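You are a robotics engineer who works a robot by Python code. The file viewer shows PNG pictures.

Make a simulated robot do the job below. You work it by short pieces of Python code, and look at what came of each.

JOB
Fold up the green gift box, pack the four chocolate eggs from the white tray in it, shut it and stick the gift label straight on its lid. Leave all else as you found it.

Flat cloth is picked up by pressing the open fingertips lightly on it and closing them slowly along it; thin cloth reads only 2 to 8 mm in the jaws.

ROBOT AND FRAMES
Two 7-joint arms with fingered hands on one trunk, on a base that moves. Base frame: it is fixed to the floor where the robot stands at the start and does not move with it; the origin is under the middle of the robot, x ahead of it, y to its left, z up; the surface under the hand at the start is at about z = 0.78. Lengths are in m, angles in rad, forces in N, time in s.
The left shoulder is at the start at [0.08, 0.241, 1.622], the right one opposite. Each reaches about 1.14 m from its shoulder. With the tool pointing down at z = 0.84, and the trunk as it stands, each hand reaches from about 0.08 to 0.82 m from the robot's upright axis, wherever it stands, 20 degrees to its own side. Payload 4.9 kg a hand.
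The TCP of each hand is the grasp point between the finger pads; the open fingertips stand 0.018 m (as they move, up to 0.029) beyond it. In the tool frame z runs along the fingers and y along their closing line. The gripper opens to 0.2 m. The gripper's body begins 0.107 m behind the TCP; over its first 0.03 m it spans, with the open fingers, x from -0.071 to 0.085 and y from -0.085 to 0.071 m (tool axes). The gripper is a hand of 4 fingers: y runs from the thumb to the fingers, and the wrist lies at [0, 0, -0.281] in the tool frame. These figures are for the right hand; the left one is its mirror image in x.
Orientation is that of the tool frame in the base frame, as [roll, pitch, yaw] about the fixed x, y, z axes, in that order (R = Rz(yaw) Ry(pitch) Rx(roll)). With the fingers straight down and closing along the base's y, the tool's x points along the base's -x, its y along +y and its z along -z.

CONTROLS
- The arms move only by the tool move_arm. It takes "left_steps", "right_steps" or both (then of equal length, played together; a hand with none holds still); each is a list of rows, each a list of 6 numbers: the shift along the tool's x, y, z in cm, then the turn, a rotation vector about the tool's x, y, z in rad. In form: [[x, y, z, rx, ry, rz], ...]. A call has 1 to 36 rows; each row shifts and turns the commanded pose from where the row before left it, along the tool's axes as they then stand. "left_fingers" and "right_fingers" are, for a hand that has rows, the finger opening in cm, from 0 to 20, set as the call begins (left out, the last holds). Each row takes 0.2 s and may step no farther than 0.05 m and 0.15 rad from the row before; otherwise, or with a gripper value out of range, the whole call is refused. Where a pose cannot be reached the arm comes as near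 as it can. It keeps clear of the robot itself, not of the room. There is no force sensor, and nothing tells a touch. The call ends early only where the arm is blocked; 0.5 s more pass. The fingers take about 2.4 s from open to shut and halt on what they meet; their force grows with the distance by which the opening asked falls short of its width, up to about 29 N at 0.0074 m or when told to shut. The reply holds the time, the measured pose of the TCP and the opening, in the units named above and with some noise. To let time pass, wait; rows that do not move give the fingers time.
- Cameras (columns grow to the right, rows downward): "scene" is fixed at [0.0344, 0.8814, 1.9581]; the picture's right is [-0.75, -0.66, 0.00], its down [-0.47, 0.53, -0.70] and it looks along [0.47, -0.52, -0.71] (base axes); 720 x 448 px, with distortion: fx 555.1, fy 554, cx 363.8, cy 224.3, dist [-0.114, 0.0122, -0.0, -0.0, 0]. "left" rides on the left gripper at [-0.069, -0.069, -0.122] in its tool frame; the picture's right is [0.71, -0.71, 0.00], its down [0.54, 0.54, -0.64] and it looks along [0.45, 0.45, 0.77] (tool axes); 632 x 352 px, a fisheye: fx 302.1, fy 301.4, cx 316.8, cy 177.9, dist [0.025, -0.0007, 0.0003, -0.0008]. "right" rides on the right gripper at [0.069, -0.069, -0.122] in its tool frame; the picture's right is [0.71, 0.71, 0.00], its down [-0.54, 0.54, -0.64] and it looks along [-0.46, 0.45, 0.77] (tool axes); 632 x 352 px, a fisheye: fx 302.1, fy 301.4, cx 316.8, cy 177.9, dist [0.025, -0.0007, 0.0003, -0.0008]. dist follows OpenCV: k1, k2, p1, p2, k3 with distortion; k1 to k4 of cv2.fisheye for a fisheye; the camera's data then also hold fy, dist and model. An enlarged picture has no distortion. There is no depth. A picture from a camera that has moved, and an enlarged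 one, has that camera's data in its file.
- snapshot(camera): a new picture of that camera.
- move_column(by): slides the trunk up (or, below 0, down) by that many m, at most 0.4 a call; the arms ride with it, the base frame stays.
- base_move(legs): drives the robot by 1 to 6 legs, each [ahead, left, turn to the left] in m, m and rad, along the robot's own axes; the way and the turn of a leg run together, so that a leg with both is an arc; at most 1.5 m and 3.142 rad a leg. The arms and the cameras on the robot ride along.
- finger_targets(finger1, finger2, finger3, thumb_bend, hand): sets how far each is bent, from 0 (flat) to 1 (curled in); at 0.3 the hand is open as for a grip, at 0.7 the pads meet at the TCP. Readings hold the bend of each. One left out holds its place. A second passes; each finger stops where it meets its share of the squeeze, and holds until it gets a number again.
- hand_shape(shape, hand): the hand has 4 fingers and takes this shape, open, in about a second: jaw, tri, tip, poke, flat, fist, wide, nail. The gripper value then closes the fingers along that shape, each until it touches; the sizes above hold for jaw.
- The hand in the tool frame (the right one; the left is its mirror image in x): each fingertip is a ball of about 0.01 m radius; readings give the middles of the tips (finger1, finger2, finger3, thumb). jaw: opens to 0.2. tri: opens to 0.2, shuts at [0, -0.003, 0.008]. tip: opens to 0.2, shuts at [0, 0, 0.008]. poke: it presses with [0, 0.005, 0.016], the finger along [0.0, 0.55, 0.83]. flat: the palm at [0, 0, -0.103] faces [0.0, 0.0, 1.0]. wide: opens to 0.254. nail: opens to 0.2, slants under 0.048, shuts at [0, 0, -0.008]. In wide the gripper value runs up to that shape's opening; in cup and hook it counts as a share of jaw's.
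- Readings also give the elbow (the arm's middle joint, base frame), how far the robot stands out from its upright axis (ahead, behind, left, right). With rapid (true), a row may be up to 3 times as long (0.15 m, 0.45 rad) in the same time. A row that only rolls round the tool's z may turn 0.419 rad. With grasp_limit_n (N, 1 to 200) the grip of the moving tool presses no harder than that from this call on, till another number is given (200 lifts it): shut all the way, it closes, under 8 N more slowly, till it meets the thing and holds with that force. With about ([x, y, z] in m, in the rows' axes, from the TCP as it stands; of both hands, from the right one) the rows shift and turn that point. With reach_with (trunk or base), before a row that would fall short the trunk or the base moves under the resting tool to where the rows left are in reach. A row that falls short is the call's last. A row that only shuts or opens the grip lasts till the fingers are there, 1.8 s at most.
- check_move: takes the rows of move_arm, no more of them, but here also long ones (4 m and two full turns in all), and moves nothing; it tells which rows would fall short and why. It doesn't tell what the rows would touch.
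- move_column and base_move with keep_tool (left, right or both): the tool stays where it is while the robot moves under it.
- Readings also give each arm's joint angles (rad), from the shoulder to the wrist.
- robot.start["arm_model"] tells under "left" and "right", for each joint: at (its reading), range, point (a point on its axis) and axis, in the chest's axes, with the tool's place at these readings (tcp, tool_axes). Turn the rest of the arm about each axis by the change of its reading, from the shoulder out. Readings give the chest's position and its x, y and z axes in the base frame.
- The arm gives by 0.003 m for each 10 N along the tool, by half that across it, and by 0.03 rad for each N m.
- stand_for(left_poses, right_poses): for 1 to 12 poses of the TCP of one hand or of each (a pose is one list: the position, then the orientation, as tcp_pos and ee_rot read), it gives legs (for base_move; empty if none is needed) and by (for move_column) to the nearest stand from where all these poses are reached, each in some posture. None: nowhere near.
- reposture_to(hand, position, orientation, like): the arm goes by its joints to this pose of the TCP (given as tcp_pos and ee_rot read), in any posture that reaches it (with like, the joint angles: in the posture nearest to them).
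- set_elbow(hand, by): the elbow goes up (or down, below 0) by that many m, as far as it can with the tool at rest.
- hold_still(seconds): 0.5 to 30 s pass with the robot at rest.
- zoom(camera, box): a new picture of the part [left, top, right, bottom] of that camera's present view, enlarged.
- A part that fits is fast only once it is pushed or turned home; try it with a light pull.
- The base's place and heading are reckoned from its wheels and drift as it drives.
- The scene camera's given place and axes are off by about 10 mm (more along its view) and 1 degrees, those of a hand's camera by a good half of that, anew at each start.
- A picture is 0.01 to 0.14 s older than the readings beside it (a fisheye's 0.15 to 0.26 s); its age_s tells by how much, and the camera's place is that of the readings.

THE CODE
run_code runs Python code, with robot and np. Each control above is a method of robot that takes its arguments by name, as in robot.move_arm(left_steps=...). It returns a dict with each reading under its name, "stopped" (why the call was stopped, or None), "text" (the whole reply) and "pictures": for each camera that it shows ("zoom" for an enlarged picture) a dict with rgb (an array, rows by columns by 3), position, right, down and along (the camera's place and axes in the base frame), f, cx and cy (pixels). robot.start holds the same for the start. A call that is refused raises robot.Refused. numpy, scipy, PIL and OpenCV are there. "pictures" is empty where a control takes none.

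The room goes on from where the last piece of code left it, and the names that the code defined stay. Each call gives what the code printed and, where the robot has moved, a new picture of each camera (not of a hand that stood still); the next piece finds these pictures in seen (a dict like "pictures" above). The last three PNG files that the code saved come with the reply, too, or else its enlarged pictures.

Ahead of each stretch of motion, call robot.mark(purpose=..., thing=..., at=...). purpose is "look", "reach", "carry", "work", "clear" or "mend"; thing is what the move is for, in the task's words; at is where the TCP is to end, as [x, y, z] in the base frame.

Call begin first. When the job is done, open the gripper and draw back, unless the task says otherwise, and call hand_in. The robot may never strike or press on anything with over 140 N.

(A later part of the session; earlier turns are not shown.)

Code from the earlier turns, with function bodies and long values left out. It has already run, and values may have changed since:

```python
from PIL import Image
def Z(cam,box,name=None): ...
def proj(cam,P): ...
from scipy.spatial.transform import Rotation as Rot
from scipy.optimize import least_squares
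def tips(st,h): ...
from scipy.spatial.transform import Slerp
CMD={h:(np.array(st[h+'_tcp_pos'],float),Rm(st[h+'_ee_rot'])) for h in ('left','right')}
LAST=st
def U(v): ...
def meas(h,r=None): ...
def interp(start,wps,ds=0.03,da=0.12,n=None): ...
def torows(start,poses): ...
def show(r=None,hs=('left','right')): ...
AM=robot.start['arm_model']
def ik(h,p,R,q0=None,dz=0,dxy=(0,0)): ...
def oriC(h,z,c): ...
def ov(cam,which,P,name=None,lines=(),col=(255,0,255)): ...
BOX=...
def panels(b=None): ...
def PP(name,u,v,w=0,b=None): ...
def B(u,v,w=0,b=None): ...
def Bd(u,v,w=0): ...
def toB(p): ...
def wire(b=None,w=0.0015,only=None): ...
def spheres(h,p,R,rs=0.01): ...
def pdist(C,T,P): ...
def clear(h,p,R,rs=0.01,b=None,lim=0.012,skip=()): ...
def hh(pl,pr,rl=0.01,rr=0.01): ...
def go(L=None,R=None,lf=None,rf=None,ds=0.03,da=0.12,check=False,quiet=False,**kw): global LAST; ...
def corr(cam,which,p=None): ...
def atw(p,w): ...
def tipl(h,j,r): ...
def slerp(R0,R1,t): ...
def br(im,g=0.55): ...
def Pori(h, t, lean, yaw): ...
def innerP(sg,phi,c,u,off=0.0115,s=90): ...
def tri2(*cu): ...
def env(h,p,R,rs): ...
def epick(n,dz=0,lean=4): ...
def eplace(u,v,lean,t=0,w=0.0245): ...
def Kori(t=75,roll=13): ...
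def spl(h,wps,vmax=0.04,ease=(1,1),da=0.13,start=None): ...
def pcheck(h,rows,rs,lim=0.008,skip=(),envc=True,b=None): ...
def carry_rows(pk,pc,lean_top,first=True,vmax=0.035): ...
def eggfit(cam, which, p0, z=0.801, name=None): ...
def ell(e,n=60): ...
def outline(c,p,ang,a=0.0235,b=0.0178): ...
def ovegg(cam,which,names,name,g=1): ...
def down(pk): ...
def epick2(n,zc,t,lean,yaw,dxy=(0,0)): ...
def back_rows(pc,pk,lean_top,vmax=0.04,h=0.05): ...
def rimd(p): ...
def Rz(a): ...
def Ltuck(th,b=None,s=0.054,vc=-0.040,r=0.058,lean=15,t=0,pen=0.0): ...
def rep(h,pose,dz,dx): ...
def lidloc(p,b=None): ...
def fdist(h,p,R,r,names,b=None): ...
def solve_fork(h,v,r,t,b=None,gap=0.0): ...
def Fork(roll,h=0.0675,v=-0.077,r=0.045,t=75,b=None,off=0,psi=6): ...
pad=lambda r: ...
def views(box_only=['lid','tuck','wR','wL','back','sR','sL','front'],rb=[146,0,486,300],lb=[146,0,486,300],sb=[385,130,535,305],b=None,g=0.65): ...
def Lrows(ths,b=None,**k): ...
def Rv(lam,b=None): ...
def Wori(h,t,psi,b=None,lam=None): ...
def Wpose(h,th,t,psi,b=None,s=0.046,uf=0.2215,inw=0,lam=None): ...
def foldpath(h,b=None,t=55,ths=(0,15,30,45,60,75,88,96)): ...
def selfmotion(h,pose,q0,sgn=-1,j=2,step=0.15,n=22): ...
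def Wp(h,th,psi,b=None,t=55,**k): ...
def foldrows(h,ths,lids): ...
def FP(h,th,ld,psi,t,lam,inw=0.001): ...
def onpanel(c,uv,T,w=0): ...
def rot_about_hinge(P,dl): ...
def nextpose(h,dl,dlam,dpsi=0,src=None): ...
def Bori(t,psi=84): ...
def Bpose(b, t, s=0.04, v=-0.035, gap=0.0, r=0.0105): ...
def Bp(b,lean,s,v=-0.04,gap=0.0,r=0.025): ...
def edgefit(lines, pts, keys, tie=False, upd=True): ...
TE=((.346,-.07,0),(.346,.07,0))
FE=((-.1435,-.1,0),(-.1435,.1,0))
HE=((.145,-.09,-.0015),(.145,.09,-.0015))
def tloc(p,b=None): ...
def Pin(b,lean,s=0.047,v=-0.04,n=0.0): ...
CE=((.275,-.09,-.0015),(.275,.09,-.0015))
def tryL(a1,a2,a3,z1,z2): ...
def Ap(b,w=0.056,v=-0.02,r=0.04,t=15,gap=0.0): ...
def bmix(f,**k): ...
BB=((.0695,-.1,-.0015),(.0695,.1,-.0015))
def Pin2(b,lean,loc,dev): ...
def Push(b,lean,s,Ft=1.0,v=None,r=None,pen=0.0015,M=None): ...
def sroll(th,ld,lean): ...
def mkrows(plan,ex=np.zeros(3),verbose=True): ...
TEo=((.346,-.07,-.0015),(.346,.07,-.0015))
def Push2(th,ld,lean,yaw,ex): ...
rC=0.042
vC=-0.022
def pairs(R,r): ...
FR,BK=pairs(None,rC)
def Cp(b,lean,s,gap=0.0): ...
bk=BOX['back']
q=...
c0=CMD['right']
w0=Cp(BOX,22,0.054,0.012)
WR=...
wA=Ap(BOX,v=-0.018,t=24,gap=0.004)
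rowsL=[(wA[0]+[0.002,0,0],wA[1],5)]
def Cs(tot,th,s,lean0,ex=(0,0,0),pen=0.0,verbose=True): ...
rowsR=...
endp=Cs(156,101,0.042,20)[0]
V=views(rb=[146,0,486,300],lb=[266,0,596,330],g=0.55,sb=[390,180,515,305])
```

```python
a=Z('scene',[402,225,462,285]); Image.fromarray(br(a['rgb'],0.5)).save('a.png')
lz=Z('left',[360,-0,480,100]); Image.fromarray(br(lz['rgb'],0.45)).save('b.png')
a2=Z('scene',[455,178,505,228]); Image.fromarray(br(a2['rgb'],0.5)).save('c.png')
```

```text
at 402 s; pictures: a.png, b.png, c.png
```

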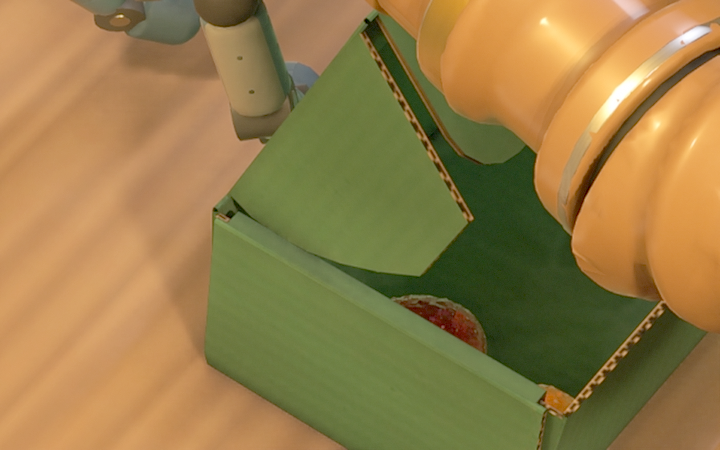

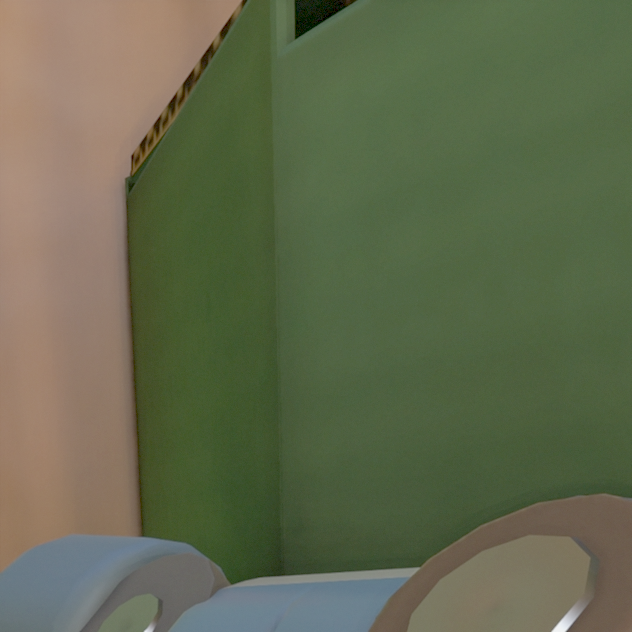

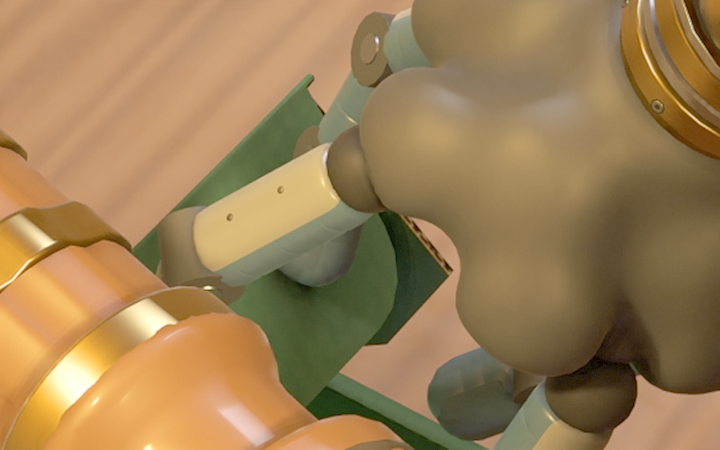

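```python
sb=V['scene']; rb=V['right']
BOX.update(lid=25,tuck=100)
ob=[('scene',a,(205,360),'base',(.0695,.110,-.0015)),('scene',a,(213,209),'back',(.146,.1052,-.0015)),('scene',a,(368,20),'lid',(.275,.0975,-.001)),('scene',a2,(309,76),'lid',(.275,-.0975,-.0015)),
    ('scene',sb,(362,422),'base',(-.0695,.110,-.0015)),('right',rb,(103,74),'front',(-.1435,-.1052,0)),('right',rb,(158,461),'lid',(.275,-.0975,-.0015))]
ln=[('right',rb,(300,303),'tuck',*TEo),('right',rb,(480,305),'tuck',*TEo),('right',rb,(540,468),'lid',*CE),('right',rb,(600,80),'front',*FE)]
edgefit(ln,ob,['x','y','yaw','lid','tuck','back','front'])
print([tloc(t) for t in tips(LAST,'right')], 'crease',toB(PP('lid',.275,0,0)))
rC=0.054; FR,BK=pairs(None,rC); vC=-0.015
C=toB(PP('lid',.275,vC,0))
def byback(u,w,lean): 
    R=Pori('right',0,lean,BOX['yaw']); return (B(u,vC,w)-R@BK+[0.002,-0.003,0],R)
c0=CMD['right']
wps=[(c0[0]+Bd(-0.004,0,0.022),c0[1]),byback(C[0]-0.028,C[2]+0.048,25),byback(C[0]+0.012,C[2]+0.064,23),byback(C[0]+0.027,C[2]+0.052,21),byback(C[0]+0.024,C[2]+0.025,17),byback(C[0]+0.017,C[2]+0.002,14),byback(C[0]+0.006,C[2]-0.012,14)]
rowsR=spl('right',wps,vmax=0.022)
b55=dict(BOX,tuck=56)
for k,w in enumerate(rowsR): print(k,'front',np.round((toB(w[0]+w[1]@FR)-C)*1000)[[0,2]],'back',np.round((toB(w[0]+w[1]@BK)-C)*1000)[[0,2]],clear('right',w[0],w[1],rC,b55,0.012),hh(CMD['left'],w[:2],0.04,rC))
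print(np.round((toB(PP('tuck',.346,0,0,b55))-C)*1000))
print(robot.check_move(right_steps=torows(CMD['right'],[w[:2] for w in rowsR]))['text'][:400])
```

```text
{'x': 0.5237, 'y': -0.0142, 'yaw': 2.7052, 'lid': 22.9238, 'tuck': 123.9424, 'back': 88.2895, 'front': 87.8189} [-1.2, -0.1, 0.4, -1.1, 0.3, -1.2, 0.8, -1.4, 0.3, 2.0, 0.3, 0.1, 0.4, 0.3, 0.1, -0.1, -1.8, -0.3]
[array([ 81.9,   7.9, -42.9]), array([ 31.5,   6.5, -15.9]), array([ 30. , -51. , -14.2]), array([ 82.1, -51.1, -42.1])] crease [0.02325913 0.         0.19965689]
0 front [-89. -37.] back [-21.  -2.] {'lid': (9, 'f3.2'), 'tuck': (-10, 'f2.2')} (62, 'lobe', 'f2.2')
1 front [-93. -15.] back [-24.  19.] {'tuck': (1, 'f2.2')} (68, 'lobe', 'f2.2')
2 front [-95.   8.] back [-26.  41.] {} (78, 'lobe', 'f2.2')
3 front [-91.  22.] back [-21.  54.] {'tuck': (10, 'f1.2')} (80, 'lobe', 'f2.2')
4 front [-68.  32.] back [ 2. 63.] {'tuck': (4, 'f1.2')} (67, 'lobe', 'f2.2')
5 front [-47.  31.] back [24. 59.] {'tuck': (7, 'f4.2')} (49, 'lobe', 'f2.2')
6 front [-44.  14.] back [28. 39.] {'tuck': (-9, 'f1.2')} (31, 'lobe', 'f2.2')
7 front [-50.  -6.] back [24. 15.] {'tuck': (-13, 'f1.1')} (22, 'lobe', 'f2.2')
8 front [-60. -23.] back [14. -5.] {'lid': (-1, 'f2.2'), 'tuck': (-4, 'f1.1')} (27, 'lobe', 'f2.2')
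9 front [-66. -30.] back [  8. -12.] {'lid': (-10, 'f2.2'), 'tuck': (-5, 'f2.2')} (33, 'lobe', 'f2.2')
[-69.  15.  16.]
every row is in reach
right fingertips at the last pose, as now bent (base frame): [[0.486, -0.003, 0.95], [0.542, -0.002, 0.964], [0.545, -0.059, 0.964], [0.489, -0.062, 0.95]]
at 402 s; pictures: scene
```

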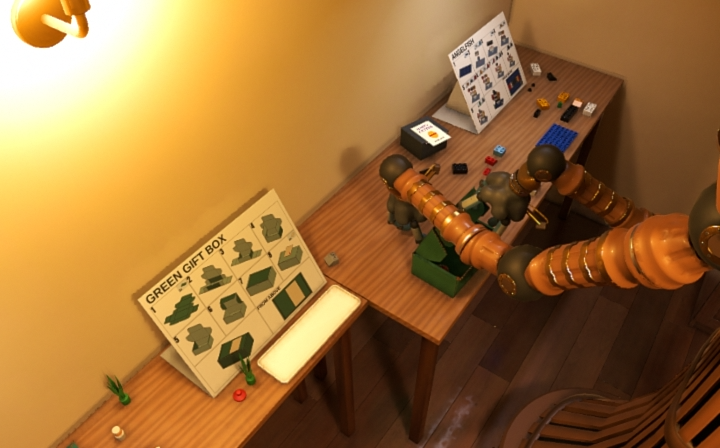

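```python
rC=0.048; FR,BK=pairs(None,rC); SP=np.linalg.norm(FR-BK)
def strad(tot,th,lean,ex=(0,0,0),verbose=True):
    b_=dict(BOX,lid=tot-BOX['back'],tuck=th); psi=np.deg2rad(90-lean-(180-tot)); t=np.deg2rad(th)
    nf=-0.0125+SP*np.cos(psi); s=(nf+0.0125*np.cos(t))/np.sin(t); a_=SP*np.sin(psi)-(s*np.cos(t)+0.0125*np.sin(t))
    R=Pori('right',0,lean,BOX['yaw']); p=PP('lid',0.275-a_,vC,-0.0125,b_)-R@BK
    if verbose: print(tot,th,lean,'s %.3f a %.3f'%(s,a_),np.round(p*1000),'tip',np.round(toB(PP('tuck',.346,0,-0.0015,b_))*1000)[[0,2]],clear('right',p,R,rC,b_,0.012,('lid','tuck')))
    return (p+np.array(ex)+[0.002,-0.003,0],R)
wps=[(c0[0]+Bd(-0.004,0,0.02),c0[1]),byback(C[0]-0.024,C[2]+0.034,25),byback(C[0]+0.008,C[2]+0.05,22),byback(C[0]+0.023,C[2]+0.04,20),byback(C[0]+0.023,C[2]+0.018,17),byback(C[0]+0.019,C[2]-0.002,14),strad(116,102,14),strad(124,100,14),strad(131,99,14)]
rowsR=spl('right',wps,vmax=0.016)
b70=dict(BOX,tuck=68)
for k,w in enumerate(rowsR): print(k,'front',np.round((toB(w[0]+w[1]@FR)-C)*1000)[[0,2]],'back',np.round((toB(w[0]+w[1]@BK)-C)*1000)[[0,2]],clear('right',w[0],w[1],rC,b70,0.012),hh(CMD['left'],w[:2],0.04,rC)[0])
txt=robot.check_move(right_steps=torows(CMD['right'],[w[:2] for w in rowsR]))['text']; print(txt[:100])
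```

```text
116 102 14 s 0.052 a 0.013 [520. -29. 968.] tip [-44. 153.] {}
124 100 14 s 0.050 a 0.020 [508. -30. 955.] tip [-55. 138.] {}
131 99 14 s 0.047 a 0.026 [501. -30. 944.] tip [-62. 123.] {}
0 front [-86. -37.] back [-25.  -7.] {'tuck': (-9, 'f2.2')} 66
1 front [-87. -22.] back [-27.   9.] {'tuck': (-4, 'f2.2')} 69
2 front [-86.  -5.] back [-25.  25.] {'tuck': (3, 'f4.2')} 70
3 front [-82.   8.] back [-21.  37.] {'tuck': (1, 'f4.2')} 71
4 front [-69.  19.] back [-7. 46.] {'tuck': (6, 'f1.2')} 63
5 front [-54.  25.] back [ 9. 50.] {'tuck': (11, 'f1.2')} 52
6 front [-39.  18.] back [24. 42.] {'tuck': (5, 'f1.2')} 36
7 front [-40.   4.] back [25. 25.] {'tuck': (-9, 'f1.2')} 25
8 front [-42. -11.] back [24.  7.] {'tuck': (-10, 'f1.2')} 19
9 front [-50. -22.] back [16. -6.] {'lid': (1, 'f3.2'), 'tuck': (-9, 'f1.1')} 24
10 front [-63. -32.] back [  3. -16.] {'lid': (-11, 'f3.2'), 'tuck': (-8, 'f2.1')} 37
11 front [-72. -45.] back [ -6. -28.] {'lid': (-7, 'f3.1'), 'tuck': (-10, 'f2.1')} 45
12 front [-76. -51.] back [-10. -34.] {'lid': (-5, 'f3.1'), 'tuck': (-13, 'f3.1')} 49
every row is in reach
right fingertips at the last pose, as now bent (base frame): [[0.472, -0.004,
at 402 s; pictures: scene
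```

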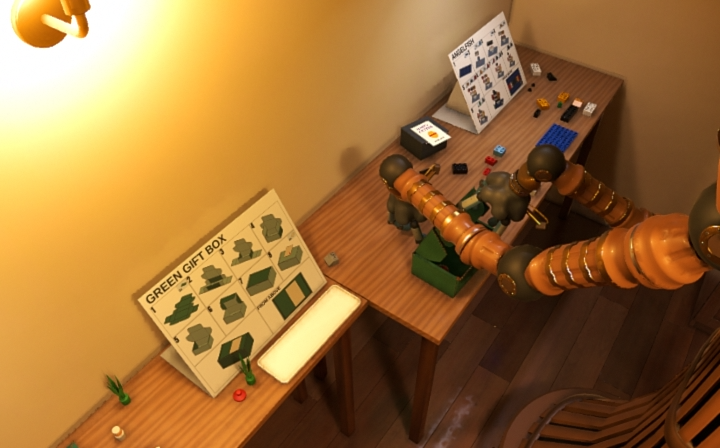

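```python
wps=[(c0[0]+Bd(-0.009,0,0.018),c0[1]),byback(C[0]-0.034,C[2]+0.036,25),byback(C[0]-0.012,C[2]+0.056,23),byback(C[0]+0.016,C[2]+0.052,21),byback(C[0]+0.024,C[2]+0.036,19),byback(C[0]+0.024,C[2]+0.016,17),byback(C[0]+0.020,C[2]-0.003,14),strad(116,102,14)]
rowsR=spl('right',wps,vmax=0.018)
print([clear('right',w[0],w[1],rC,b70,0.02).get('tuck') for w in rowsR])
robot.mark(purpose='mend',thing='tuck flap of the gift box lid',at=wps[-1][0].round(3).tolist())
r=go(R=rowsR,rf=7.6); show(LAST,('left',))
BOX.update(lid=116-BOX['back'],tuck=102)
V=views(rb=[126,0,506,330],lb=[266,0,596,330],g=0.55,sb=[390,180,515,305])
```

```text
116 102 14 s 0.052 a 0.013 [520. -29. 968.] tip [-44. 153.] {}
[(-10, 'f2.2'), (-5, 'f2.2'), (11, 'f4.2'), (12, 'f1.2'), (14, 'f1.2'), (16, 'f1.2'), (15, 'f1.2'), (6, 'f1.2'), (-9, 'f1.2'), (-10, 'f1.1'), (-10, 'f1.1'), (-12, 'f4.1')]
right tcp [ 0.5203 -0.0315  0.9674] err mm [-1.3  0.9 -0.2] rot err [-0.001 -0.008  0.001] w 0.0742 q [-0.89, 0.227, 0.531, 1.927, -0.202, -1.871, -0.562]
   tips [[0.0468, 0.0004, 0.008], [0.0, 0.0467, 0.0077], [-0.0455, 0.0003, 0.0089], [0.0001, -0.0481, 0.0083]]
t 405.4 stopped None
left tcp [ 0.6538 -0.0206  0.8422] err mm [0.9 0.8 0.4] rot err [-0.004  0.011  0.006] w 0.0616 q [-0.192, 0.564, -0.042, 1.028, 0.44, -1.531, 0.944]
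   tips [[-0.0404, -0.0004, 0.0081], [-0.0004, 0.0401, 0.0084], [0.0399, -0.0006, 0.008], [0.0001, -0.04, 0.0083]]
t 405.4 stopped None
at 406 s; pictures: scene, right, a.png, b.png, c.png
```

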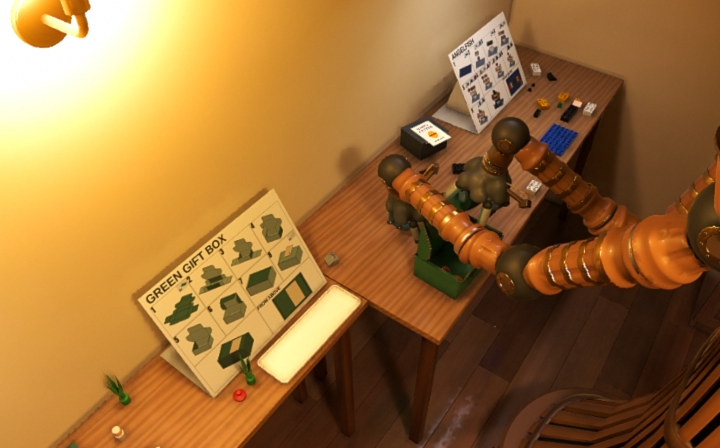

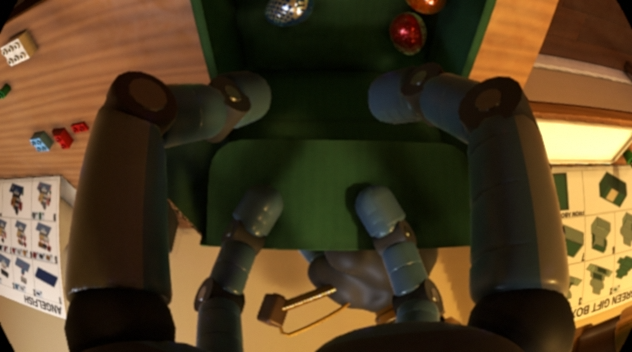

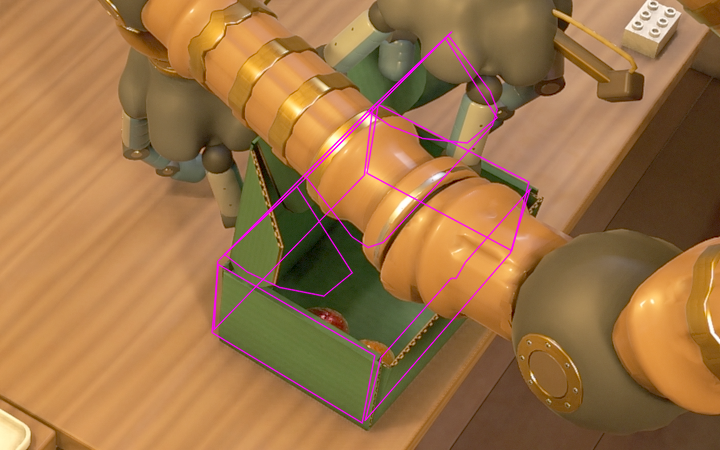

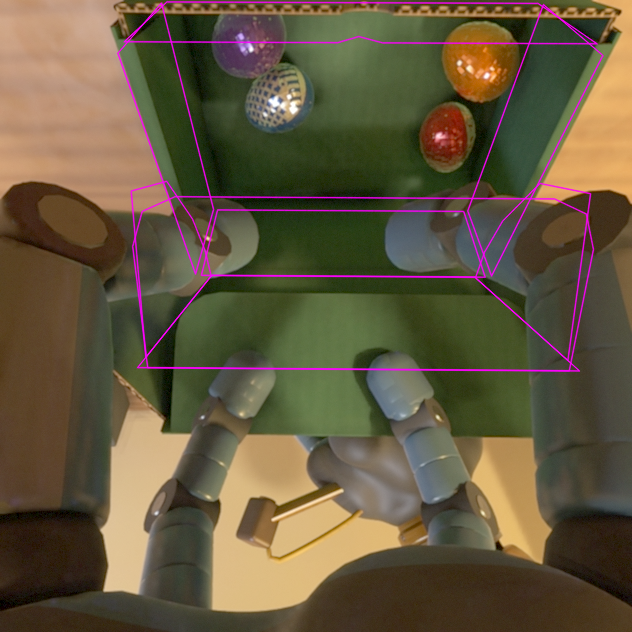

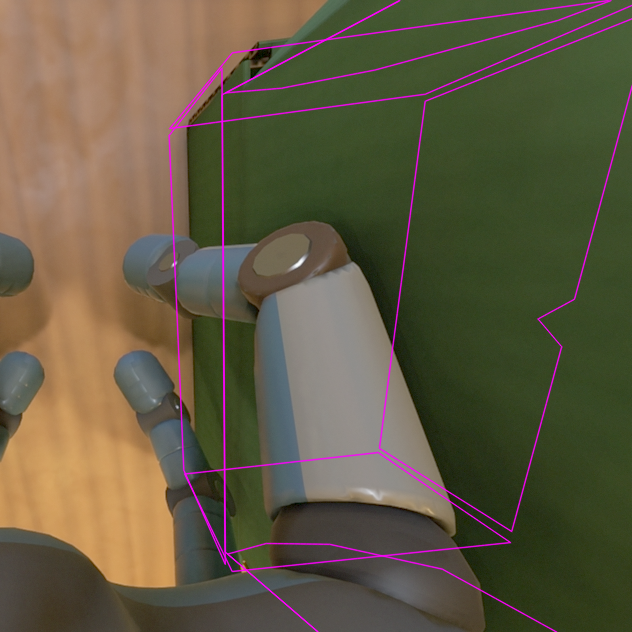

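```python
sb=V['scene']; rb=V['right']; lb=V['left']
a=Z('scene',[402,220,462,280]); Image.fromarray(br(a['rgb'],0.5)).save('c.png')
BOX.update(lid=8,tuck=135,wL=55,wR=55,x=0.515)
ob=[('scene',sb,(219,338),'base',(.0695,.110,-.0015)),('scene',sb,(368,429),'base',(-.0695,.110,-.0015)),('scene',sb,(254,139),'lid',(.275,.0975,-.001)),('scene',sb,(282,247),'wL',(.241,.166,0)),
    ('right',rb,(117,6),'front',(-.1435,-.1052,0)),('right',rb,(615,11),'front',(-.1435,.1052,0)),('right',rb,(163,430),'lid',(.275,-.0975,-.0015)),('left',lb,(189,124),'base',(.0695,-.1052,-.0015)),('left',lb,(255,46),'back',(.146,-.1052,0))]
ln=[('right',rb,(260,293),'tuck',*TEo),('right',rb,(460,294),'tuck',*TEo),('right',rb,(520,437),'lid',*CE),('right',rb,(130,392),'wR',(.269,-.0975,0),(.241,-.166,0))]
edgefit(ln,ob,['x','y','yaw','lid','tuck','back','front','wL','wR'])
print([tloc(t) for t in tips(LAST,'right')], 'crease',toB(PP('lid',.275,0,0)),{k:(round(v[0]*1000,1),v[1]) for k,v in fdist('left',*meas('left'),0.04,['back','lid']).items()})
for z_,w,n in ((sb,'scene','a.png'),(rb,'right','b.png')):
    zz=dict(z_); zz['rgb']=br(z_['rgb'],0.55); ov(zz,w,[],n,wire(BOX,0,['lid','tuck','back','sL','sR','front','wL','wR']))
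```

```text
{'x': 0.5128, 'y': -0.0146, 'yaw': 1.961, 'lid': 6.1568, 'tuck': 123.6245, 'back': 87.202, 'front': 87.1885, 'wL': 55.2063, 'wR': 44.9526} [-0.0, 0.3, 2.2, 2.2, -0.3, -0.1, -0.1, -0.4, -2.1, -1.8, -1.0, 1.5, -2.5, 0.6, -0.9, 5.0, 0.1, 5.9, -0.5, 0.5, -0.5, 0.0]
[array([ 91.1,  15.8, -24.5]), array([30.2, 16.3,  0.5]), array([ 30.5, -48.7,   1.8]), array([ 91.6, -51.6, -24.2])] crease [0.06414211 0.         0.20818489] {0: (np.float64(82.1), np.str_('f1.2')), 1: (np.float64(88.2), np.str_('f2.2')), 2: (np.float64(16.2), np.str_('f3.0')), 3: (np.float64(10.3), np.str_('f4.0'))}
at 406 s; pictures: c.png, a.png, b.png
```

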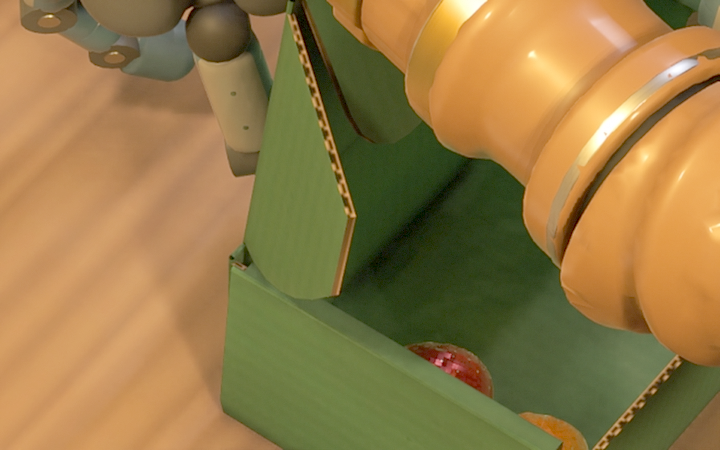

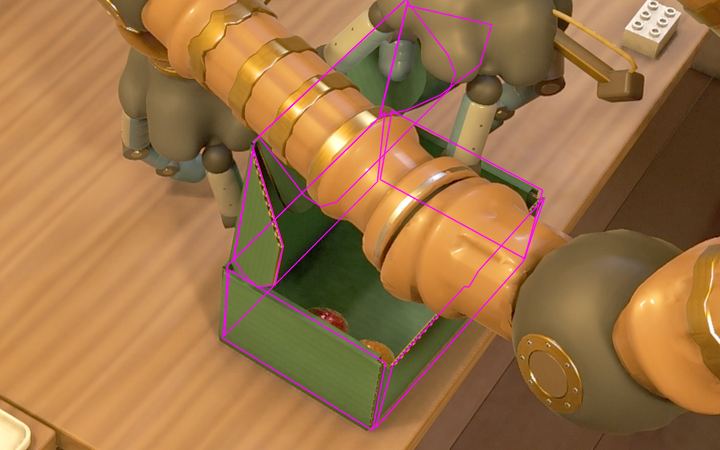

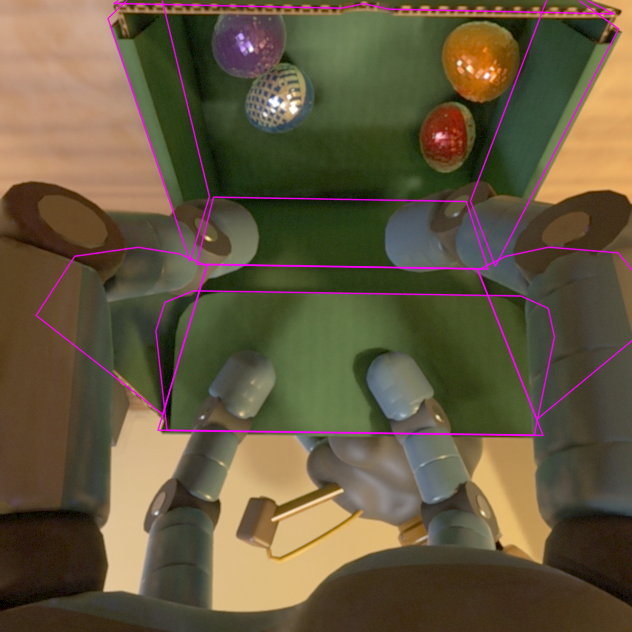

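```python
import inspect
print(BOX)
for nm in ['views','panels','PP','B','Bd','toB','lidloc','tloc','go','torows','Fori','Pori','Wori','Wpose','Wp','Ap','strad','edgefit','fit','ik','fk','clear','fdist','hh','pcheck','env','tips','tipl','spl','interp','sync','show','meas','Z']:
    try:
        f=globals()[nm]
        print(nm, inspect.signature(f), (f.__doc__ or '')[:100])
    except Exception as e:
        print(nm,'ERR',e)
V=views()
```

```text
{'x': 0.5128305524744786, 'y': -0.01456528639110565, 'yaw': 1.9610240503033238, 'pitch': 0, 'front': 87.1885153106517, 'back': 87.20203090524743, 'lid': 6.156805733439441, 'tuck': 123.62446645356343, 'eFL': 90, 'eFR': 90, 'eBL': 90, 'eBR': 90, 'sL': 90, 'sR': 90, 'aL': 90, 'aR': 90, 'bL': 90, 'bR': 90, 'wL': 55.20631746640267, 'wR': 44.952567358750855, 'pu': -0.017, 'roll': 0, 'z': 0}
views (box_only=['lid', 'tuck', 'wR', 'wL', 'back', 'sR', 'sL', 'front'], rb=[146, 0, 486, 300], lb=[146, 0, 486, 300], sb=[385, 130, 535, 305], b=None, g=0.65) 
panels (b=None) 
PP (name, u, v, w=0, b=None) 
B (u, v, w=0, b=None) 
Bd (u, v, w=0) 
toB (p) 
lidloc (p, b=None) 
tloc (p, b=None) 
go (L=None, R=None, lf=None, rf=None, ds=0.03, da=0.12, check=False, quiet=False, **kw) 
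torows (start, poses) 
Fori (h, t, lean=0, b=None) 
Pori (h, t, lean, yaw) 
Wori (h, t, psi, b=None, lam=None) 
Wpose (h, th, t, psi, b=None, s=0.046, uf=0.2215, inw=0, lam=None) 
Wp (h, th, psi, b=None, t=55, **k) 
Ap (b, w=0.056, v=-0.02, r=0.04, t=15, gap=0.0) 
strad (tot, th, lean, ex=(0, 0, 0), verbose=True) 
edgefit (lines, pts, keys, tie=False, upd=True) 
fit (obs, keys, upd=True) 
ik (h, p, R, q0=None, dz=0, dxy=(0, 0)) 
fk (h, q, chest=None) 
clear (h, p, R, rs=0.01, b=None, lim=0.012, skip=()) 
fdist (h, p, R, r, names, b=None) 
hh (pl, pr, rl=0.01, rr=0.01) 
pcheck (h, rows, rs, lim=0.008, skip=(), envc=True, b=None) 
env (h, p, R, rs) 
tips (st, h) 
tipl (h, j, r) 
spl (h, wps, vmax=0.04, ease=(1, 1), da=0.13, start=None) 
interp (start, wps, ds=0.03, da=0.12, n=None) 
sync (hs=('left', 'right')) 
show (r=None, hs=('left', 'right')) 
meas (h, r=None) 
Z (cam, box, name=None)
at 406 s; pictures: a.png, b.png, c.png
```

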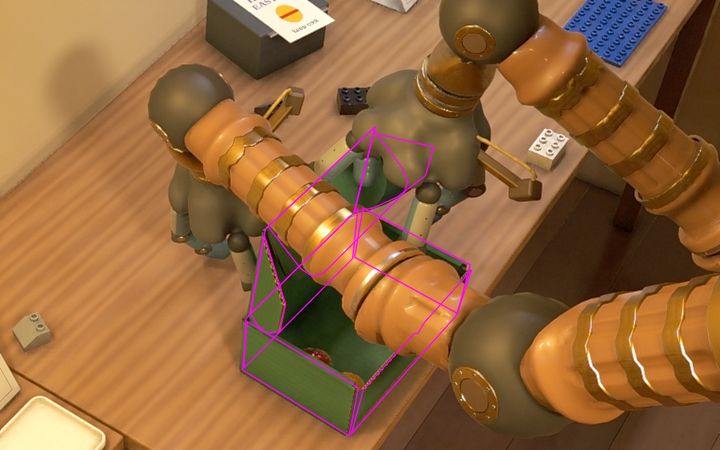

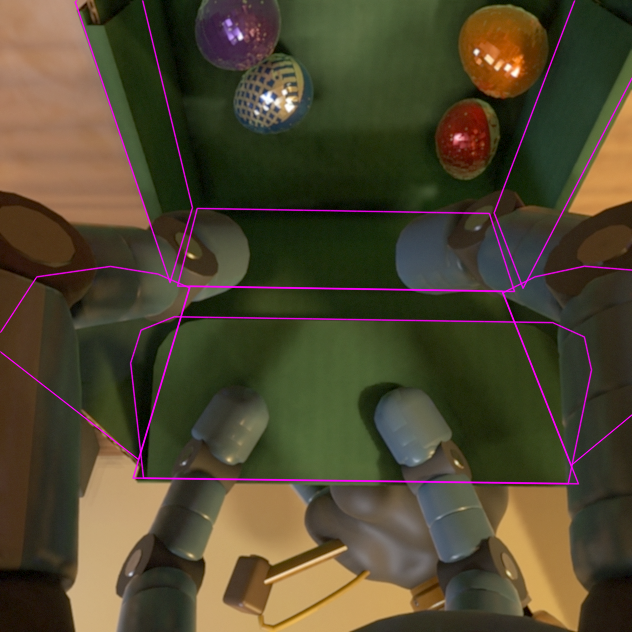

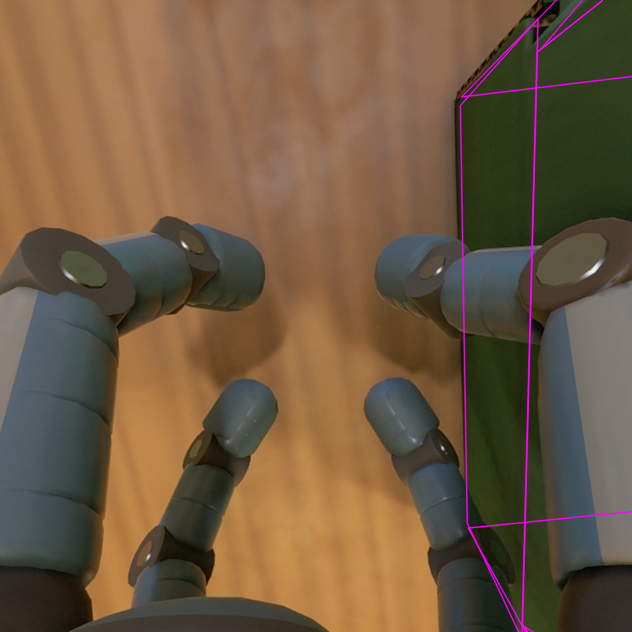

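```python
from PIL import Image
z_=V['right']; im=br(z_['rgb'],0.5)
Image.fromarray(im).resize((1264,1264),Image.LANCZOS).save('a.png')
print(TE,TEo,FE,HE,CE,BB)
st=robot.hold_still.__doc__
print(LAST['right_fingertips'],LAST['left_fingertips'],LAST['chest position'])
for th in (124,135,145):
    b_=dict(BOX,tuck=th); print(th,[tloc(np.array(t),b_).tolist() for t in LAST['right_fingertips']])
print(AM['left']['range'],AM['right']['range'])
```

```text
((0.346, -0.07, 0), (0.346, 0.07, 0)) ((0.346, -0.07, -0.0015), (0.346, 0.07, -0.0015)) ((-0.1435, -0.1, 0), (-0.1435, 0.1, 0)) ((0.145, -0.09, -0.0015), (0.145, 0.09, -0.0015)) ((0.275, -0.09, -0.0015), (0.275, 0.09, -0.0015)) ((0.0695, -0.1, -0.0015), (0.0695, 0.1, -0.0015))
[[0.0468, 0.0004, 0.008], [0.0, 0.0467, 0.0077], [-0.0455, 0.0003, 0.0089], [0.0001, -0.0481, 0.0083]] [[-0.0404, -0.0004, 0.0081], [-0.0004, 0.0401, 0.0084], [0.0399, -0.0006, 0.008], [0.0001, -0.04, 0.0083]] [-0.0858, -0.0007, 1.4905]
124 [[1014.7, 30.9, 456.7], [1050.8, 78.8, 429.5], [1087.4, 34.0, 400.0], [1052.9, -16.0, 427.1]]
135 [[1083.2, 30.9, 254.7], [1113.4, 78.8, 221.1], [1143.8, 34.0, 185.1], [1115.0, -16.0, 218.4]]
145 [[1110.9, 30.9, 62.7], [1134.9, 78.8, 24.4], [1158.5, 34.0, -16.3], [1136.0, -16.0, 21.4]]
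[[-1.8675, 1.8675], [-1.15192, 2.16421], [-2.56563, 2.56563], [0.03491, 2.56563], [-2.86234, 2.86234], [-2.00713, 2.00713], [-3.00197, 3.00197]] [[-1.8675, 1.8675], [-1.15192, 2.16421], [-2.56563, 2.56563], [0.03491, 2.56563], [-2.86234, 2.86234], [-2.00713, 2.00713], [-3.00197, 3.00197]]
at 406 s; pictures: a.png
```

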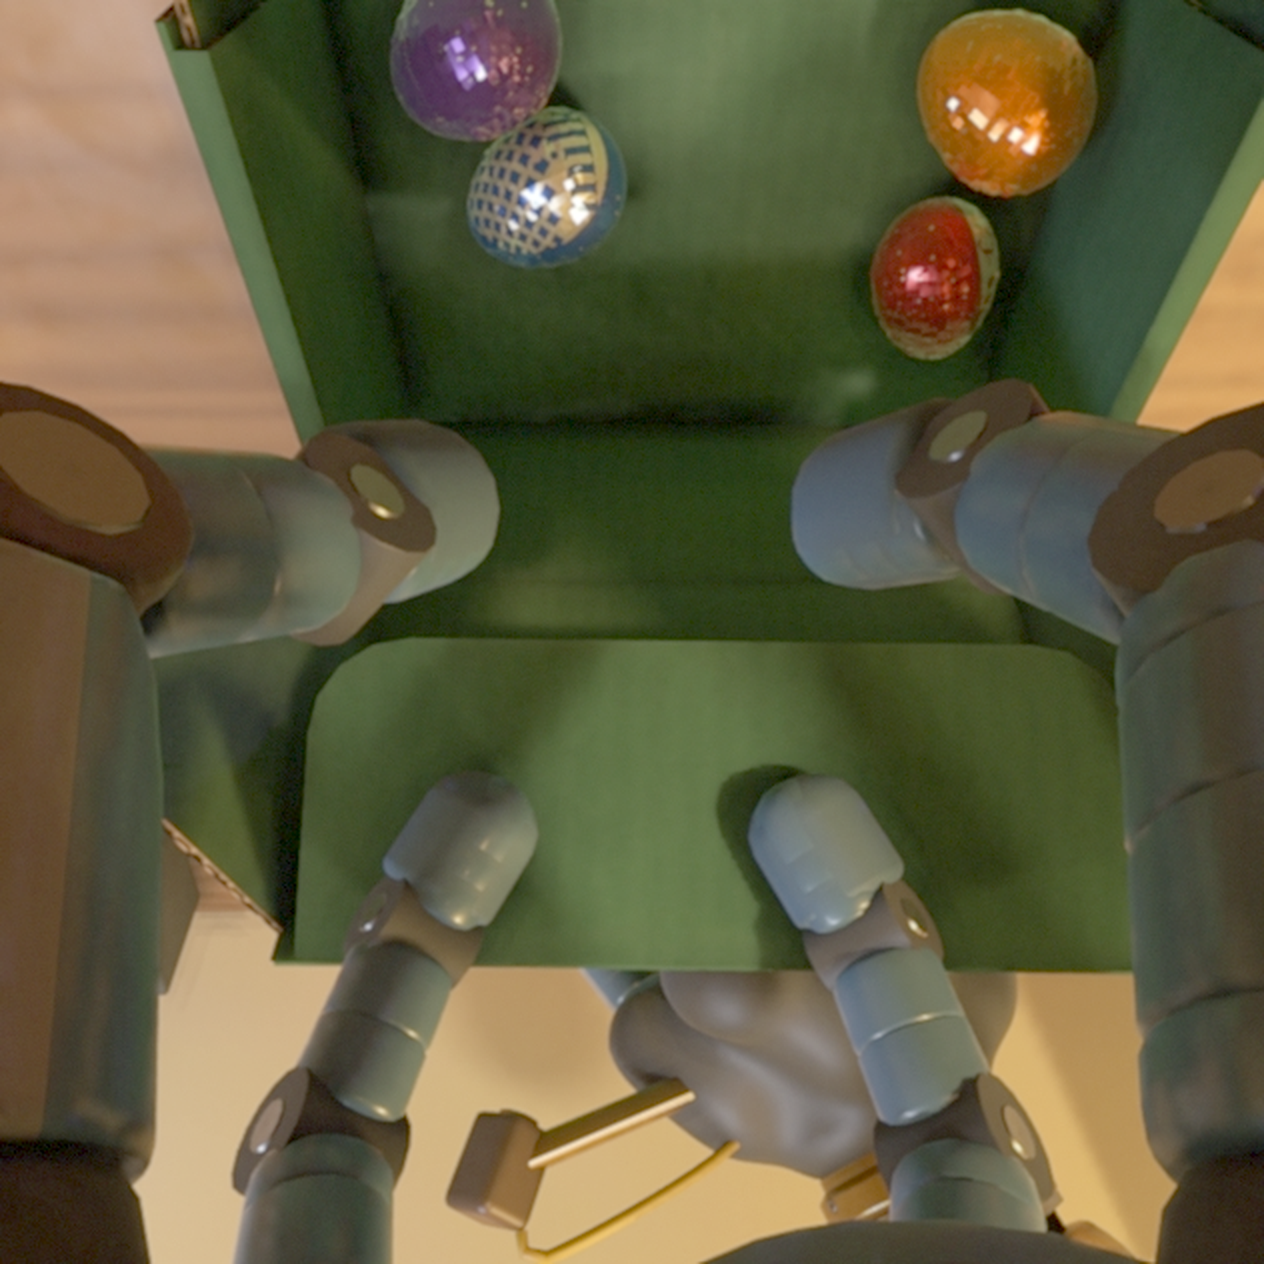

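```python
c=V['right']
TSl=((0.278,0.093,0),(0.327,0.093,0)); TSr=((0.278,-0.093,0),(0.327,-0.093,0))
L_=[('right',c,(205,319),'tuck',*TEo),('right',c,(510,322),'tuck',*TEo),('right',c,(147.5,470),'tuck',*TSr),('right',c,(156,360),'tuck',*TSr),('right',c,(160,481),'lid',*CE),('right',c,(550,486),'lid',*CE)]
edgefit(L_,[],['lid','tuck'],upd=False)
p,R=meas('right')
for th in (124,135,145):
    b_=dict(BOX,tuck=th); print(th,[tloc(p+R@np.array(t),b_).tolist() for t in LAST['right_fingertips']])
print(proj(corr(c,'right'),PP('tuck',.3,0.093)),proj(corr(c,'right'),PP('tuck',.3,-0.093)))
```

```text
{'lid': 5.9088, 'tuck': 148.482} [0.4, 1.2, -1.5, -2.1, -0.4, -0.4]
124 [[90.9, 15.8, -25.1], [30.2, 16.3, 0.3], [30.5, -48.7, 1.6], [91.5, -51.6, -24.8]]
135 [[84.5, 15.8, -42.0], [29.7, 16.3, -5.5], [30.2, -48.7, -4.2], [85.0, -51.6, -41.8]]
145 [[75.9, 15.8, -56.0], [28.3, 16.3, -10.5], [29.0, -48.7, -9.4], [76.5, -51.6, -55.9]]
[578.4536655  430.78602374] [137.10194502 424.72048946]
at 406 s; pictures: none, as the robot has not moved
```

```python
BOX['tuck']=148.5
def lidax(b):
    T=panels(b)['lid'][0]; return T[:3,0],T[:3,2],T[:3,1]   # a, n(inner), v
def SW(h,tot,thw,r=0.045,aA=0.080,sA=0.038,aB=0.112,dB=0.022,z0=None,gapB=0.0,tucks=(70,92),b0=None,x0=None,wz=4,verbose=True):
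    sg=1 if h=='left' else -1; b=dict(b0 or BOX); b['lid']=tot-b['back']; b['wL']=b['wR']=thw; wn='wL' if sg>0 else 'wR'
    a,n_,v=lidax(b); z0=U(np.array(z0 if z0 is not None else [0.15,-0.68*sg,-0.72]))
    R0=oriC(h,z0,0.4*a+0.735*n_-0.565*sg*v)
    PA=PP(wn,0.145+aA,sg*(0.0975+sA),-0.0125,b); PB=PP('lid',0.145+aB,sg*(0.0975-dB),-0.0125-gapB,b)
    tA,tB=tipl(h,3,r),tipl(h,0,r); p0=(PA+PB)/2-R0@(tA+tB)/2
    pn=panels(b); TW=np.linalg.inv(pn[wn][0]); TL=np.linalg.inv(pn['lid'][0]); pts=[panels(dict(b,tuck=t))['tuck'] for t in tucks]
    def mk(x): return p0+x[:3]*0.001,Rot.from_rotvec(x[3:]*0.02).as_matrix()@R0
    def f(x):
        p,R=mk(x); A=(TW@np.r_[p+R@tA,1])[:3]; Bq=(TL@np.r_[p+R@tB,1])[:3]
        res=[(A[2]+0.0125)*5000,(Bq[2]+0.0125+gapB)*5000,(A[0]-0.145-aA)*400,(abs(A[1])-0.0975-sA)*500,(Bq[0]-0.145-aB)*400,(0.0975-abs(Bq[1])-dB)*600]
        res+=list((R[:,2]-z0)*wz*5)
        C,rr,N=spheres(h,p,R,r); N=np.array(N); oth=~np.isin(N,['f1.2','f4.2'])
        for nm in ('lid',wn): res.append(min(0,(pdist(C[oth],*pn[nm])-rr[oth]).min()-0.002)*1500)
        for q in pts+[pn[k] for k in ('back','sL' if sg>0 else 'sR','aL' if sg>0 else 'aR')]: res.append(min(0,(pdist(C,*q)-rr).min()-0.007)*1500)
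        return res
    s=least_squares(f,np.zeros(6) if x0 is None else x0); p,R=mk(s.x)
    if verbose:
        A=(TW@np.r_[p+R@tA,1])[:3]; Bq=(TL@np.r_[p+R@tB,1])[:3]
        q,e1,e2,el=ik(h,p,R,QN[h])
        print(h,tot,'p',np.round(p,3),'z',np.round(R[:,2],2),'cam',np.round(U(R@[0.7*-sg,-0.7,0]),2),'A a,s',np.round([A[0]-.145,abs(A[1])-.0975],3),'B a,d',np.round([Bq[0]-.145,.0975-abs(Bq[1])],3))
        print('    ',clear(h,p,R,r,dict(b,tuck=85),0.012),'q',np.round(q,2),round(e1,4),round(e2,3),env(h,p,R,r) if sg>0 else '')
    return p,R
QN={'left':LAST['left_joint angles'],'right':LAST['right_joint angles']}
for h in ('left','right'):
    for tot in (108,120,130,140):
        SW(h,tot,97)
```

```text
left 108 p [0.562 0.099 0.93 ] z [ 0.05 -0.72 -0.69] cam [-0.69 -0.52  0.5 ] A a,s [0.082 0.039] B a,d [0.101 0.023]
     {'lid': (0, 'f1.2'), 'tuck': (6, 'f1.1'), 'wL': (0, 'f4.2')} q [ 0.05  0.25  0.08  1.56  0.81 -1.77  0.1 ] 0.0 0.0 ('card', 247, 'f3.0', 'plant', 334)
left 120 p [0.548 0.096 0.925] z [ 0.13 -0.75 -0.65] cam [-0.81 -0.46  0.37] A a,s [0.084 0.038] B a,d [0.103 0.024]
     {'lid': (0, 'f1.2'), 'tuck': (7, 'f1.1'), 'wL': (0, 'f4.2')} q [ 0.04  0.17  0.1   1.62  0.86 -1.69 -0.09] 0.0 0.0 ('card', 251, 'f3.0', 'plant', 332)
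left 130 p [0.538 0.093 0.918] z [ 0.17 -0.78 -0.6 ] cam [-0.89 -0.39  0.25] A a,s [0.084 0.037] B a,d [0.105 0.025]
     {'lid': (0, 'f1.2'), 'tuck': (7, 'f1.1'), 'wL': (0, 'f4.2')} q [ 0.03  0.12  0.12  1.64  0.91 -1.64 -0.28] 0.0 0.0 ('card', 257, 'f3.0', 'plant', 327)
left 140 p [0.529 0.09  0.91 ] z [ 0.19 -0.81 -0.56] cam [-0.95 -0.3   0.1 ] A a,s [0.084 0.036] B a,d [0.107 0.025]
     {'lid': (0, 'f1.2'), 'tuck': (7, 'f1.1'), 'wL': (0, 'f4.2'), 'sL': (10, 'f3.2'), 'aL': (10, 'f3.2')} q [ 0.03  0.08  0.13  1.64  0.96 -1.6  -0.5 ] 0.0 0.0 ('card', 254, 'f3.0', 'plant', 321)
right 108 p [ 0.569 -0.125  0.93 ] z [ 0.02  0.71 -0.7 ] cam [-0.72  0.5   0.48] A a,s [0.082 0.039] B a,d [0.1   0.022]
     {'lid': (0, 'f1.2'), 'tuck': (6, 'f1.1'), 'wR': (0, 'f4.2')} q [-0.56  0.44  1.    1.5   0.43 -1.99 -0.22] 0.0 0.0 
right 120 p [ 0.555 -0.124  0.925] z [ 0.1   0.74 -0.66] cam [-0.83  0.43  0.36] A a,s [0.084 0.039] B a,d [0.102 0.023]
     {'lid': (0, 'f1.2'), 'tuck': (7, 'f1.1'), 'wR': (0, 'f4.2')} q [-0.67  0.36  1.1   1.58  0.53 -1.92 -0.38] 0.0 0.0 
right 130 p [ 0.545 -0.122  0.918] z [ 0.15  0.77 -0.62] cam [-0.9   0.36  0.23] A a,s [0.084 0.038] B a,d [0.104 0.024]
     {'lid': (0, 'f1.2'), 'tuck': (7, 'f1.1'), 'wR': (0, 'f4.2')} q [-0.68  0.27  1.07  1.6   0.68 -1.84 -0.49] 0.0 0.0 
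right 140 p [ 0.536 -0.119  0.91 ] z [ 0.17  0.8  -0.57] cam [-0.96  0.27  0.09] A a,s [0.085 0.036] B a,d [0.106 0.025]
     {'lid': (0, 'f1.2'), 'tuck': (7, 'f1.1'), 'wR': (0, 'f4.2'), 'sR': (12, 'f4.2'), 'aR': (12, 'f4.2'), 'bR': (12, 'f4.2')} q [-0.66  0.21  1.02  1.59  0.8  -1.78 -0.66] 0.0 0.0
at 406 s; pictures: none, as the robot has not moved
```

```python
rS=0.05
def Z0(h): return [0.12,(-0.76 if h=='left' else 0.76),-0.63]
def preS(h,base,tot,th,s,ex=0.0,th0=97,s0=0.038):
    sg=1 if h=='left' else -1; wn='wL' if sg>0 else 'wR'; b=dict(BOX,lid=tot-BOX['back'])
    A0=PP(wn,0.225,sg*(0.0975+s0),-0.0125,dict(b,wL=th0,wR=th0)); A1=PP(wn,0.225,sg*(0.0975+s),-0.0125-ex,dict(b,wL=th,wR=th))
    return (base[0]+A1-A0,base[1])
S0={h:SW(h,108,97,r=rS,z0=Z0(h),aB=0.11,aA=0.078,sA=0.04) for h in ('left','right')}
PRE={h:preS(h,S0[h],108,42,0.05,0.015) for h in S0}
for h in S0:
    print(h,np.round(toB(PRE[h][0]),3))
    for tot in (98,108,118):
        print('  ',tot,clear(h,*PRE[h],rS,dict(BOX,lid=tot-87.2,tuck=80,wL=48,wR=45),0.025))
    for th,s in ((50,0.052),(65,0.048),(80,0.043),(97,0.038)):
        w=preS(h,S0[h],108,th,s); print('  th',th,clear(h,*w,rS,dict(BOX,lid=108-87.2,tuck=80,wL=th,wR=th),0.012))
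pr,Rr=CMD['right']; print(toB(pr+Rr@BK),toB(pr+Rr@FR))
yw=BOX['yaw']
def byb(u,v,w,t,lean): 
    R=Pori('right',t,lean,yw); return (B(u,v,w)-R@BK,R)
wR=[byb(0.020,-0.017,0.210,2,18),byb(-0.002,-0.03,0.236,8,22),]
Rm=Slerp([0,1],Rot.from_matrix([wR[-1][1],PRE['right'][1]]))
wR+=[(B(-0.02,-0.10,0.245),Rm(0.45).as_matrix()),(B(0.03,-0.165,0.205),Rm(0.85).as_matrix()),PRE['right']]
rowsR=spl('right',wR,vmax=0.035)
pl,Rl=CMD['left']; print(toB(pl))
Lm=Slerp([0,1],Rot.from_matrix([Rl,PRE['left'][1]]))
wL=[(B(0.155,0.04,0.085),Lm(0.2).as_matrix()),(B(0.135,0.13,0.125),Lm(0.65).as_matrix()),PRE['left']]
rowsL=spl('left',wL,vmax=0.03)
for tot,tk in ((100,70),(110,88)):
    b_=dict(BOX,lid=tot-87.2,tuck=tk,wL=50,wR=45)
    print(tot,tk); 
    for k,w in enumerate(rowsR): print('  R',k,np.round(toB(w[0]),3),clear('right',w[0],w[1],0.05,b_,0.02))
b_=dict(BOX,tuck=90,wL=50)
for k,w in enumerate(rowsL): print('  L',k,np.round(toB(w[0]),3),clear('left',w[0],w[1],0.05,b_,0.02),env('left',w[0],w[1],0.05))
go(L=rowsL,R=rowsR,check=True)
```

```text
left 108 p [0.563 0.097 0.923] z [ 0.03 -0.8  -0.59] cam [-0.72 -0.42  0.54] A a,s [0.077 0.045] B a,d [0.102 0.024]
     {'lid': (0, 'f1.2'), 'tuck': (6, 'f1.1'), 'wL': (0, 'f4.2')} q [ 0.06  0.27  0.11  1.45  0.92 -1.77 -0.  ] 0.0 0.0 ('card', 230, 'f3.0', 'plant', 296)
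right 108 p [ 0.571 -0.122  0.923] z [-0.03  0.8  -0.59] cam [-0.75  0.38  0.54] A a,s [0.077 0.045] B a,d [0.102 0.024]
     {'lid': (0, 'f1.2'), 'tuck': (6, 'f1.1'), 'wR': (0, 'f4.2')} q [-0.4   0.43  0.85  1.36  0.59 -1.99 -0.27] 0.0 0.0 
left [0.079 0.158 0.152]
   98 {'lid': (19, 'f1.2'), 'wL': (6, 'f4.2')}
   108 {'wL': (15, 'f4.2')}
   118 {'wL': (24, 'f4.2')}
  th 50 {'lid': (11, 'f1.2'), 'wL': (-5, 'f4.2')}
  th 65 {'lid': (1, 'f1.2'), 'wL': (-3, 'f4.2')}
  th 80 {'lid': (-1, 'f1.2'), 'tuck': (6, 'f1.1'), 'wL': (-2, 'f4.2')}
  th 97 {'lid': (0, 'f1.2'), 'tuck': (6, 'f1.1'), 'wL': (0, 'f4.2')}
right [ 0.079 -0.158  0.152]
   98 {'lid': (19, 'f1.2'), 'wR': (3, 'f4.2')}
   108 {'wR': (12, 'f4.2')}
   118 {'wR': (22, 'f4.2')}
  th 50 {'lid': (11, 'f1.2'), 'wR': (-5, 'f4.2')}
  th 65 {'lid': (1, 'f1.2'), 'wR': (-3, 'f4.2')}
  th 80 {'lid': (-1, 'f1.2'), 'tuck': (6, 'f1.1'), 'wR': (-2, 'f4.2')}
  th 97 {'lid': (0, 'f1.2'), 'tuck': (6, 'f1.1'), 'wR': (0, 'f4.2')}
[ 0.04312351 -0.01765493  0.18929225] [-0.02273679 -0.01851043  0.17287005]
[ 0.13974349 -0.01162651  0.06330836]
100 70
  R 0 [-0.005 -0.018  0.199] {'lid': (6, 'f3.2'), 'tuck': (-11, 'f3.2')}
  R 1 [-0.03  -0.023  0.223] {'tuck': (-2, 'f3.2')}
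  R 2 [-0.036 -0.039  0.234] {'tuck': (4, 'f3.2')}
  R 3 [-0.035 -0.053  0.239] {'tuck': (4, 'f3.2')}
  R 4 [-0.031 -0.068  0.242] {'tuck': (6, 'f3.2')}
  R 5 [-0.026 -0.083  0.244] {'tuck': (17, 'f3.2')}
  R 6 [-0.021 -0.098  0.245] {}
  R 7 [-0.013 -0.116  0.242] {}
  R 8 [-0.003 -0.137  0.234] {}
  R 9 [ 0.011 -0.155  0.222] {}
  R 10 [ 0.026 -0.164  0.208] {}
  R 11 [ 0.044 -0.165  0.191] {'wR': (12, 'f4.2')}
  R 12 [ 0.068 -0.161  0.165] {'lid': (17, 'f1.2'), 'wR': (2, 'f4.2')}
  R 13 [ 0.079 -0.158  0.152] {'wR': (5, 'f4.2')}
110 88
  R 0 [-0.005 -0.018  0.199] {'lid': (-9, 'f2.2'), 'tuck': (-12, 'f4.2')}
  R 1 [-0.03  -0.023  0.223] {'lid': (19, 'f3.2'), 'tuck': (16, 'f4.2')}
  R 2 [-0.036 -0.039  0.234] {}
  R 3 [-0.035 -0.053  0.239] {}
  R 4 [-0.031 -0.068  0.242] {}
  R 5 [-0.026 -0.083  0.244] {}
  R 6 [-0.021 -0.098  0.245] {}
  R 7 [-0.013 -0.116  0.242] {}
  R 8 [-0.003 -0.137  0.234] {}
  R 9 [ 0.011 -0.155  0.222] {}
  R 10 [ 0.026 -0.164  0.208] {}
  R 11 [ 0.044 -0.165  0.191] {'wR': (18, 'f4.2')}
  R 12 [ 0.068 -0.161  0.165] {'wR': (13, 'f4.2')}
  R 13 [ 0.079 -0.158  0.152] {'wR': (14, 'f4.2')}
  L 0 [0.146 0.001 0.069] {'back': (19, 'f4.1'), 'lid': (9, 'f4.0')} ('card', 1000, 'f1.0', 'plant', 473)
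  L 1 [0.154 0.027 0.08 ] {'lid': (14, 'f4.0')} ('card', 1000, 'f1.0', 'plant', 440)
  L 2 [0.155 0.054 0.091] {'lid': (12, 'f4.0')} ('card', 1000, 'f1.0', 'plant', 405)
  L 3 [0.151 0.083 0.102] {'lid': (5, 'f4.0'), 'wL': (7, 'f4.0')} ('card', 203, 'body', 'plant', 366)
  L 4 [0.144 0.111 0.114] {'lid': (7, 'f4.1'), 'wL': (7, 'f4.1')} ('card', 175, 'lobe', 'plant', 331)
  L 5 [0.134 0.131 0.126] {'lid': (13, 'f4.2'), 'wL': (13, 'f4.2')} ('card', 146, 'f2.0', 'plant', 303)
  L 6 [0.118 0.144 0.137] {'wL': (15, 'f4.2')} ('card', 156, 'f2.0', 'plant', 280)
  L 7 [0.092 0.155 0.147] {'wL': (10, 'f4.2')} ('card', 174, 'f2.0', 'plant', 264)
  L 8 [0.079 0.158 0.152] {'lid': (14, 'f1.2'), 'wL': (5, 'f4.2')} ('card', 187, 'f2.0', 'plant', 259)
14 rows; every row is in reach
left fingertips at the last pose, as now bent (base frame): [[0.586, 0.115, 0.958], [0.627, 0.139, 0.927], [0.588, 0.163, 0.894], [0.547, 0.139, 0.925]]
right fingertips at the last pose, as now bent (base frame): [[0.592, -0.133, 0.964], [0.643, -0.158, 0.927], [0.599, -0.189, 0.888], [0.547, -0.164, 0.925]]
at 406 s; pictures: scene
```

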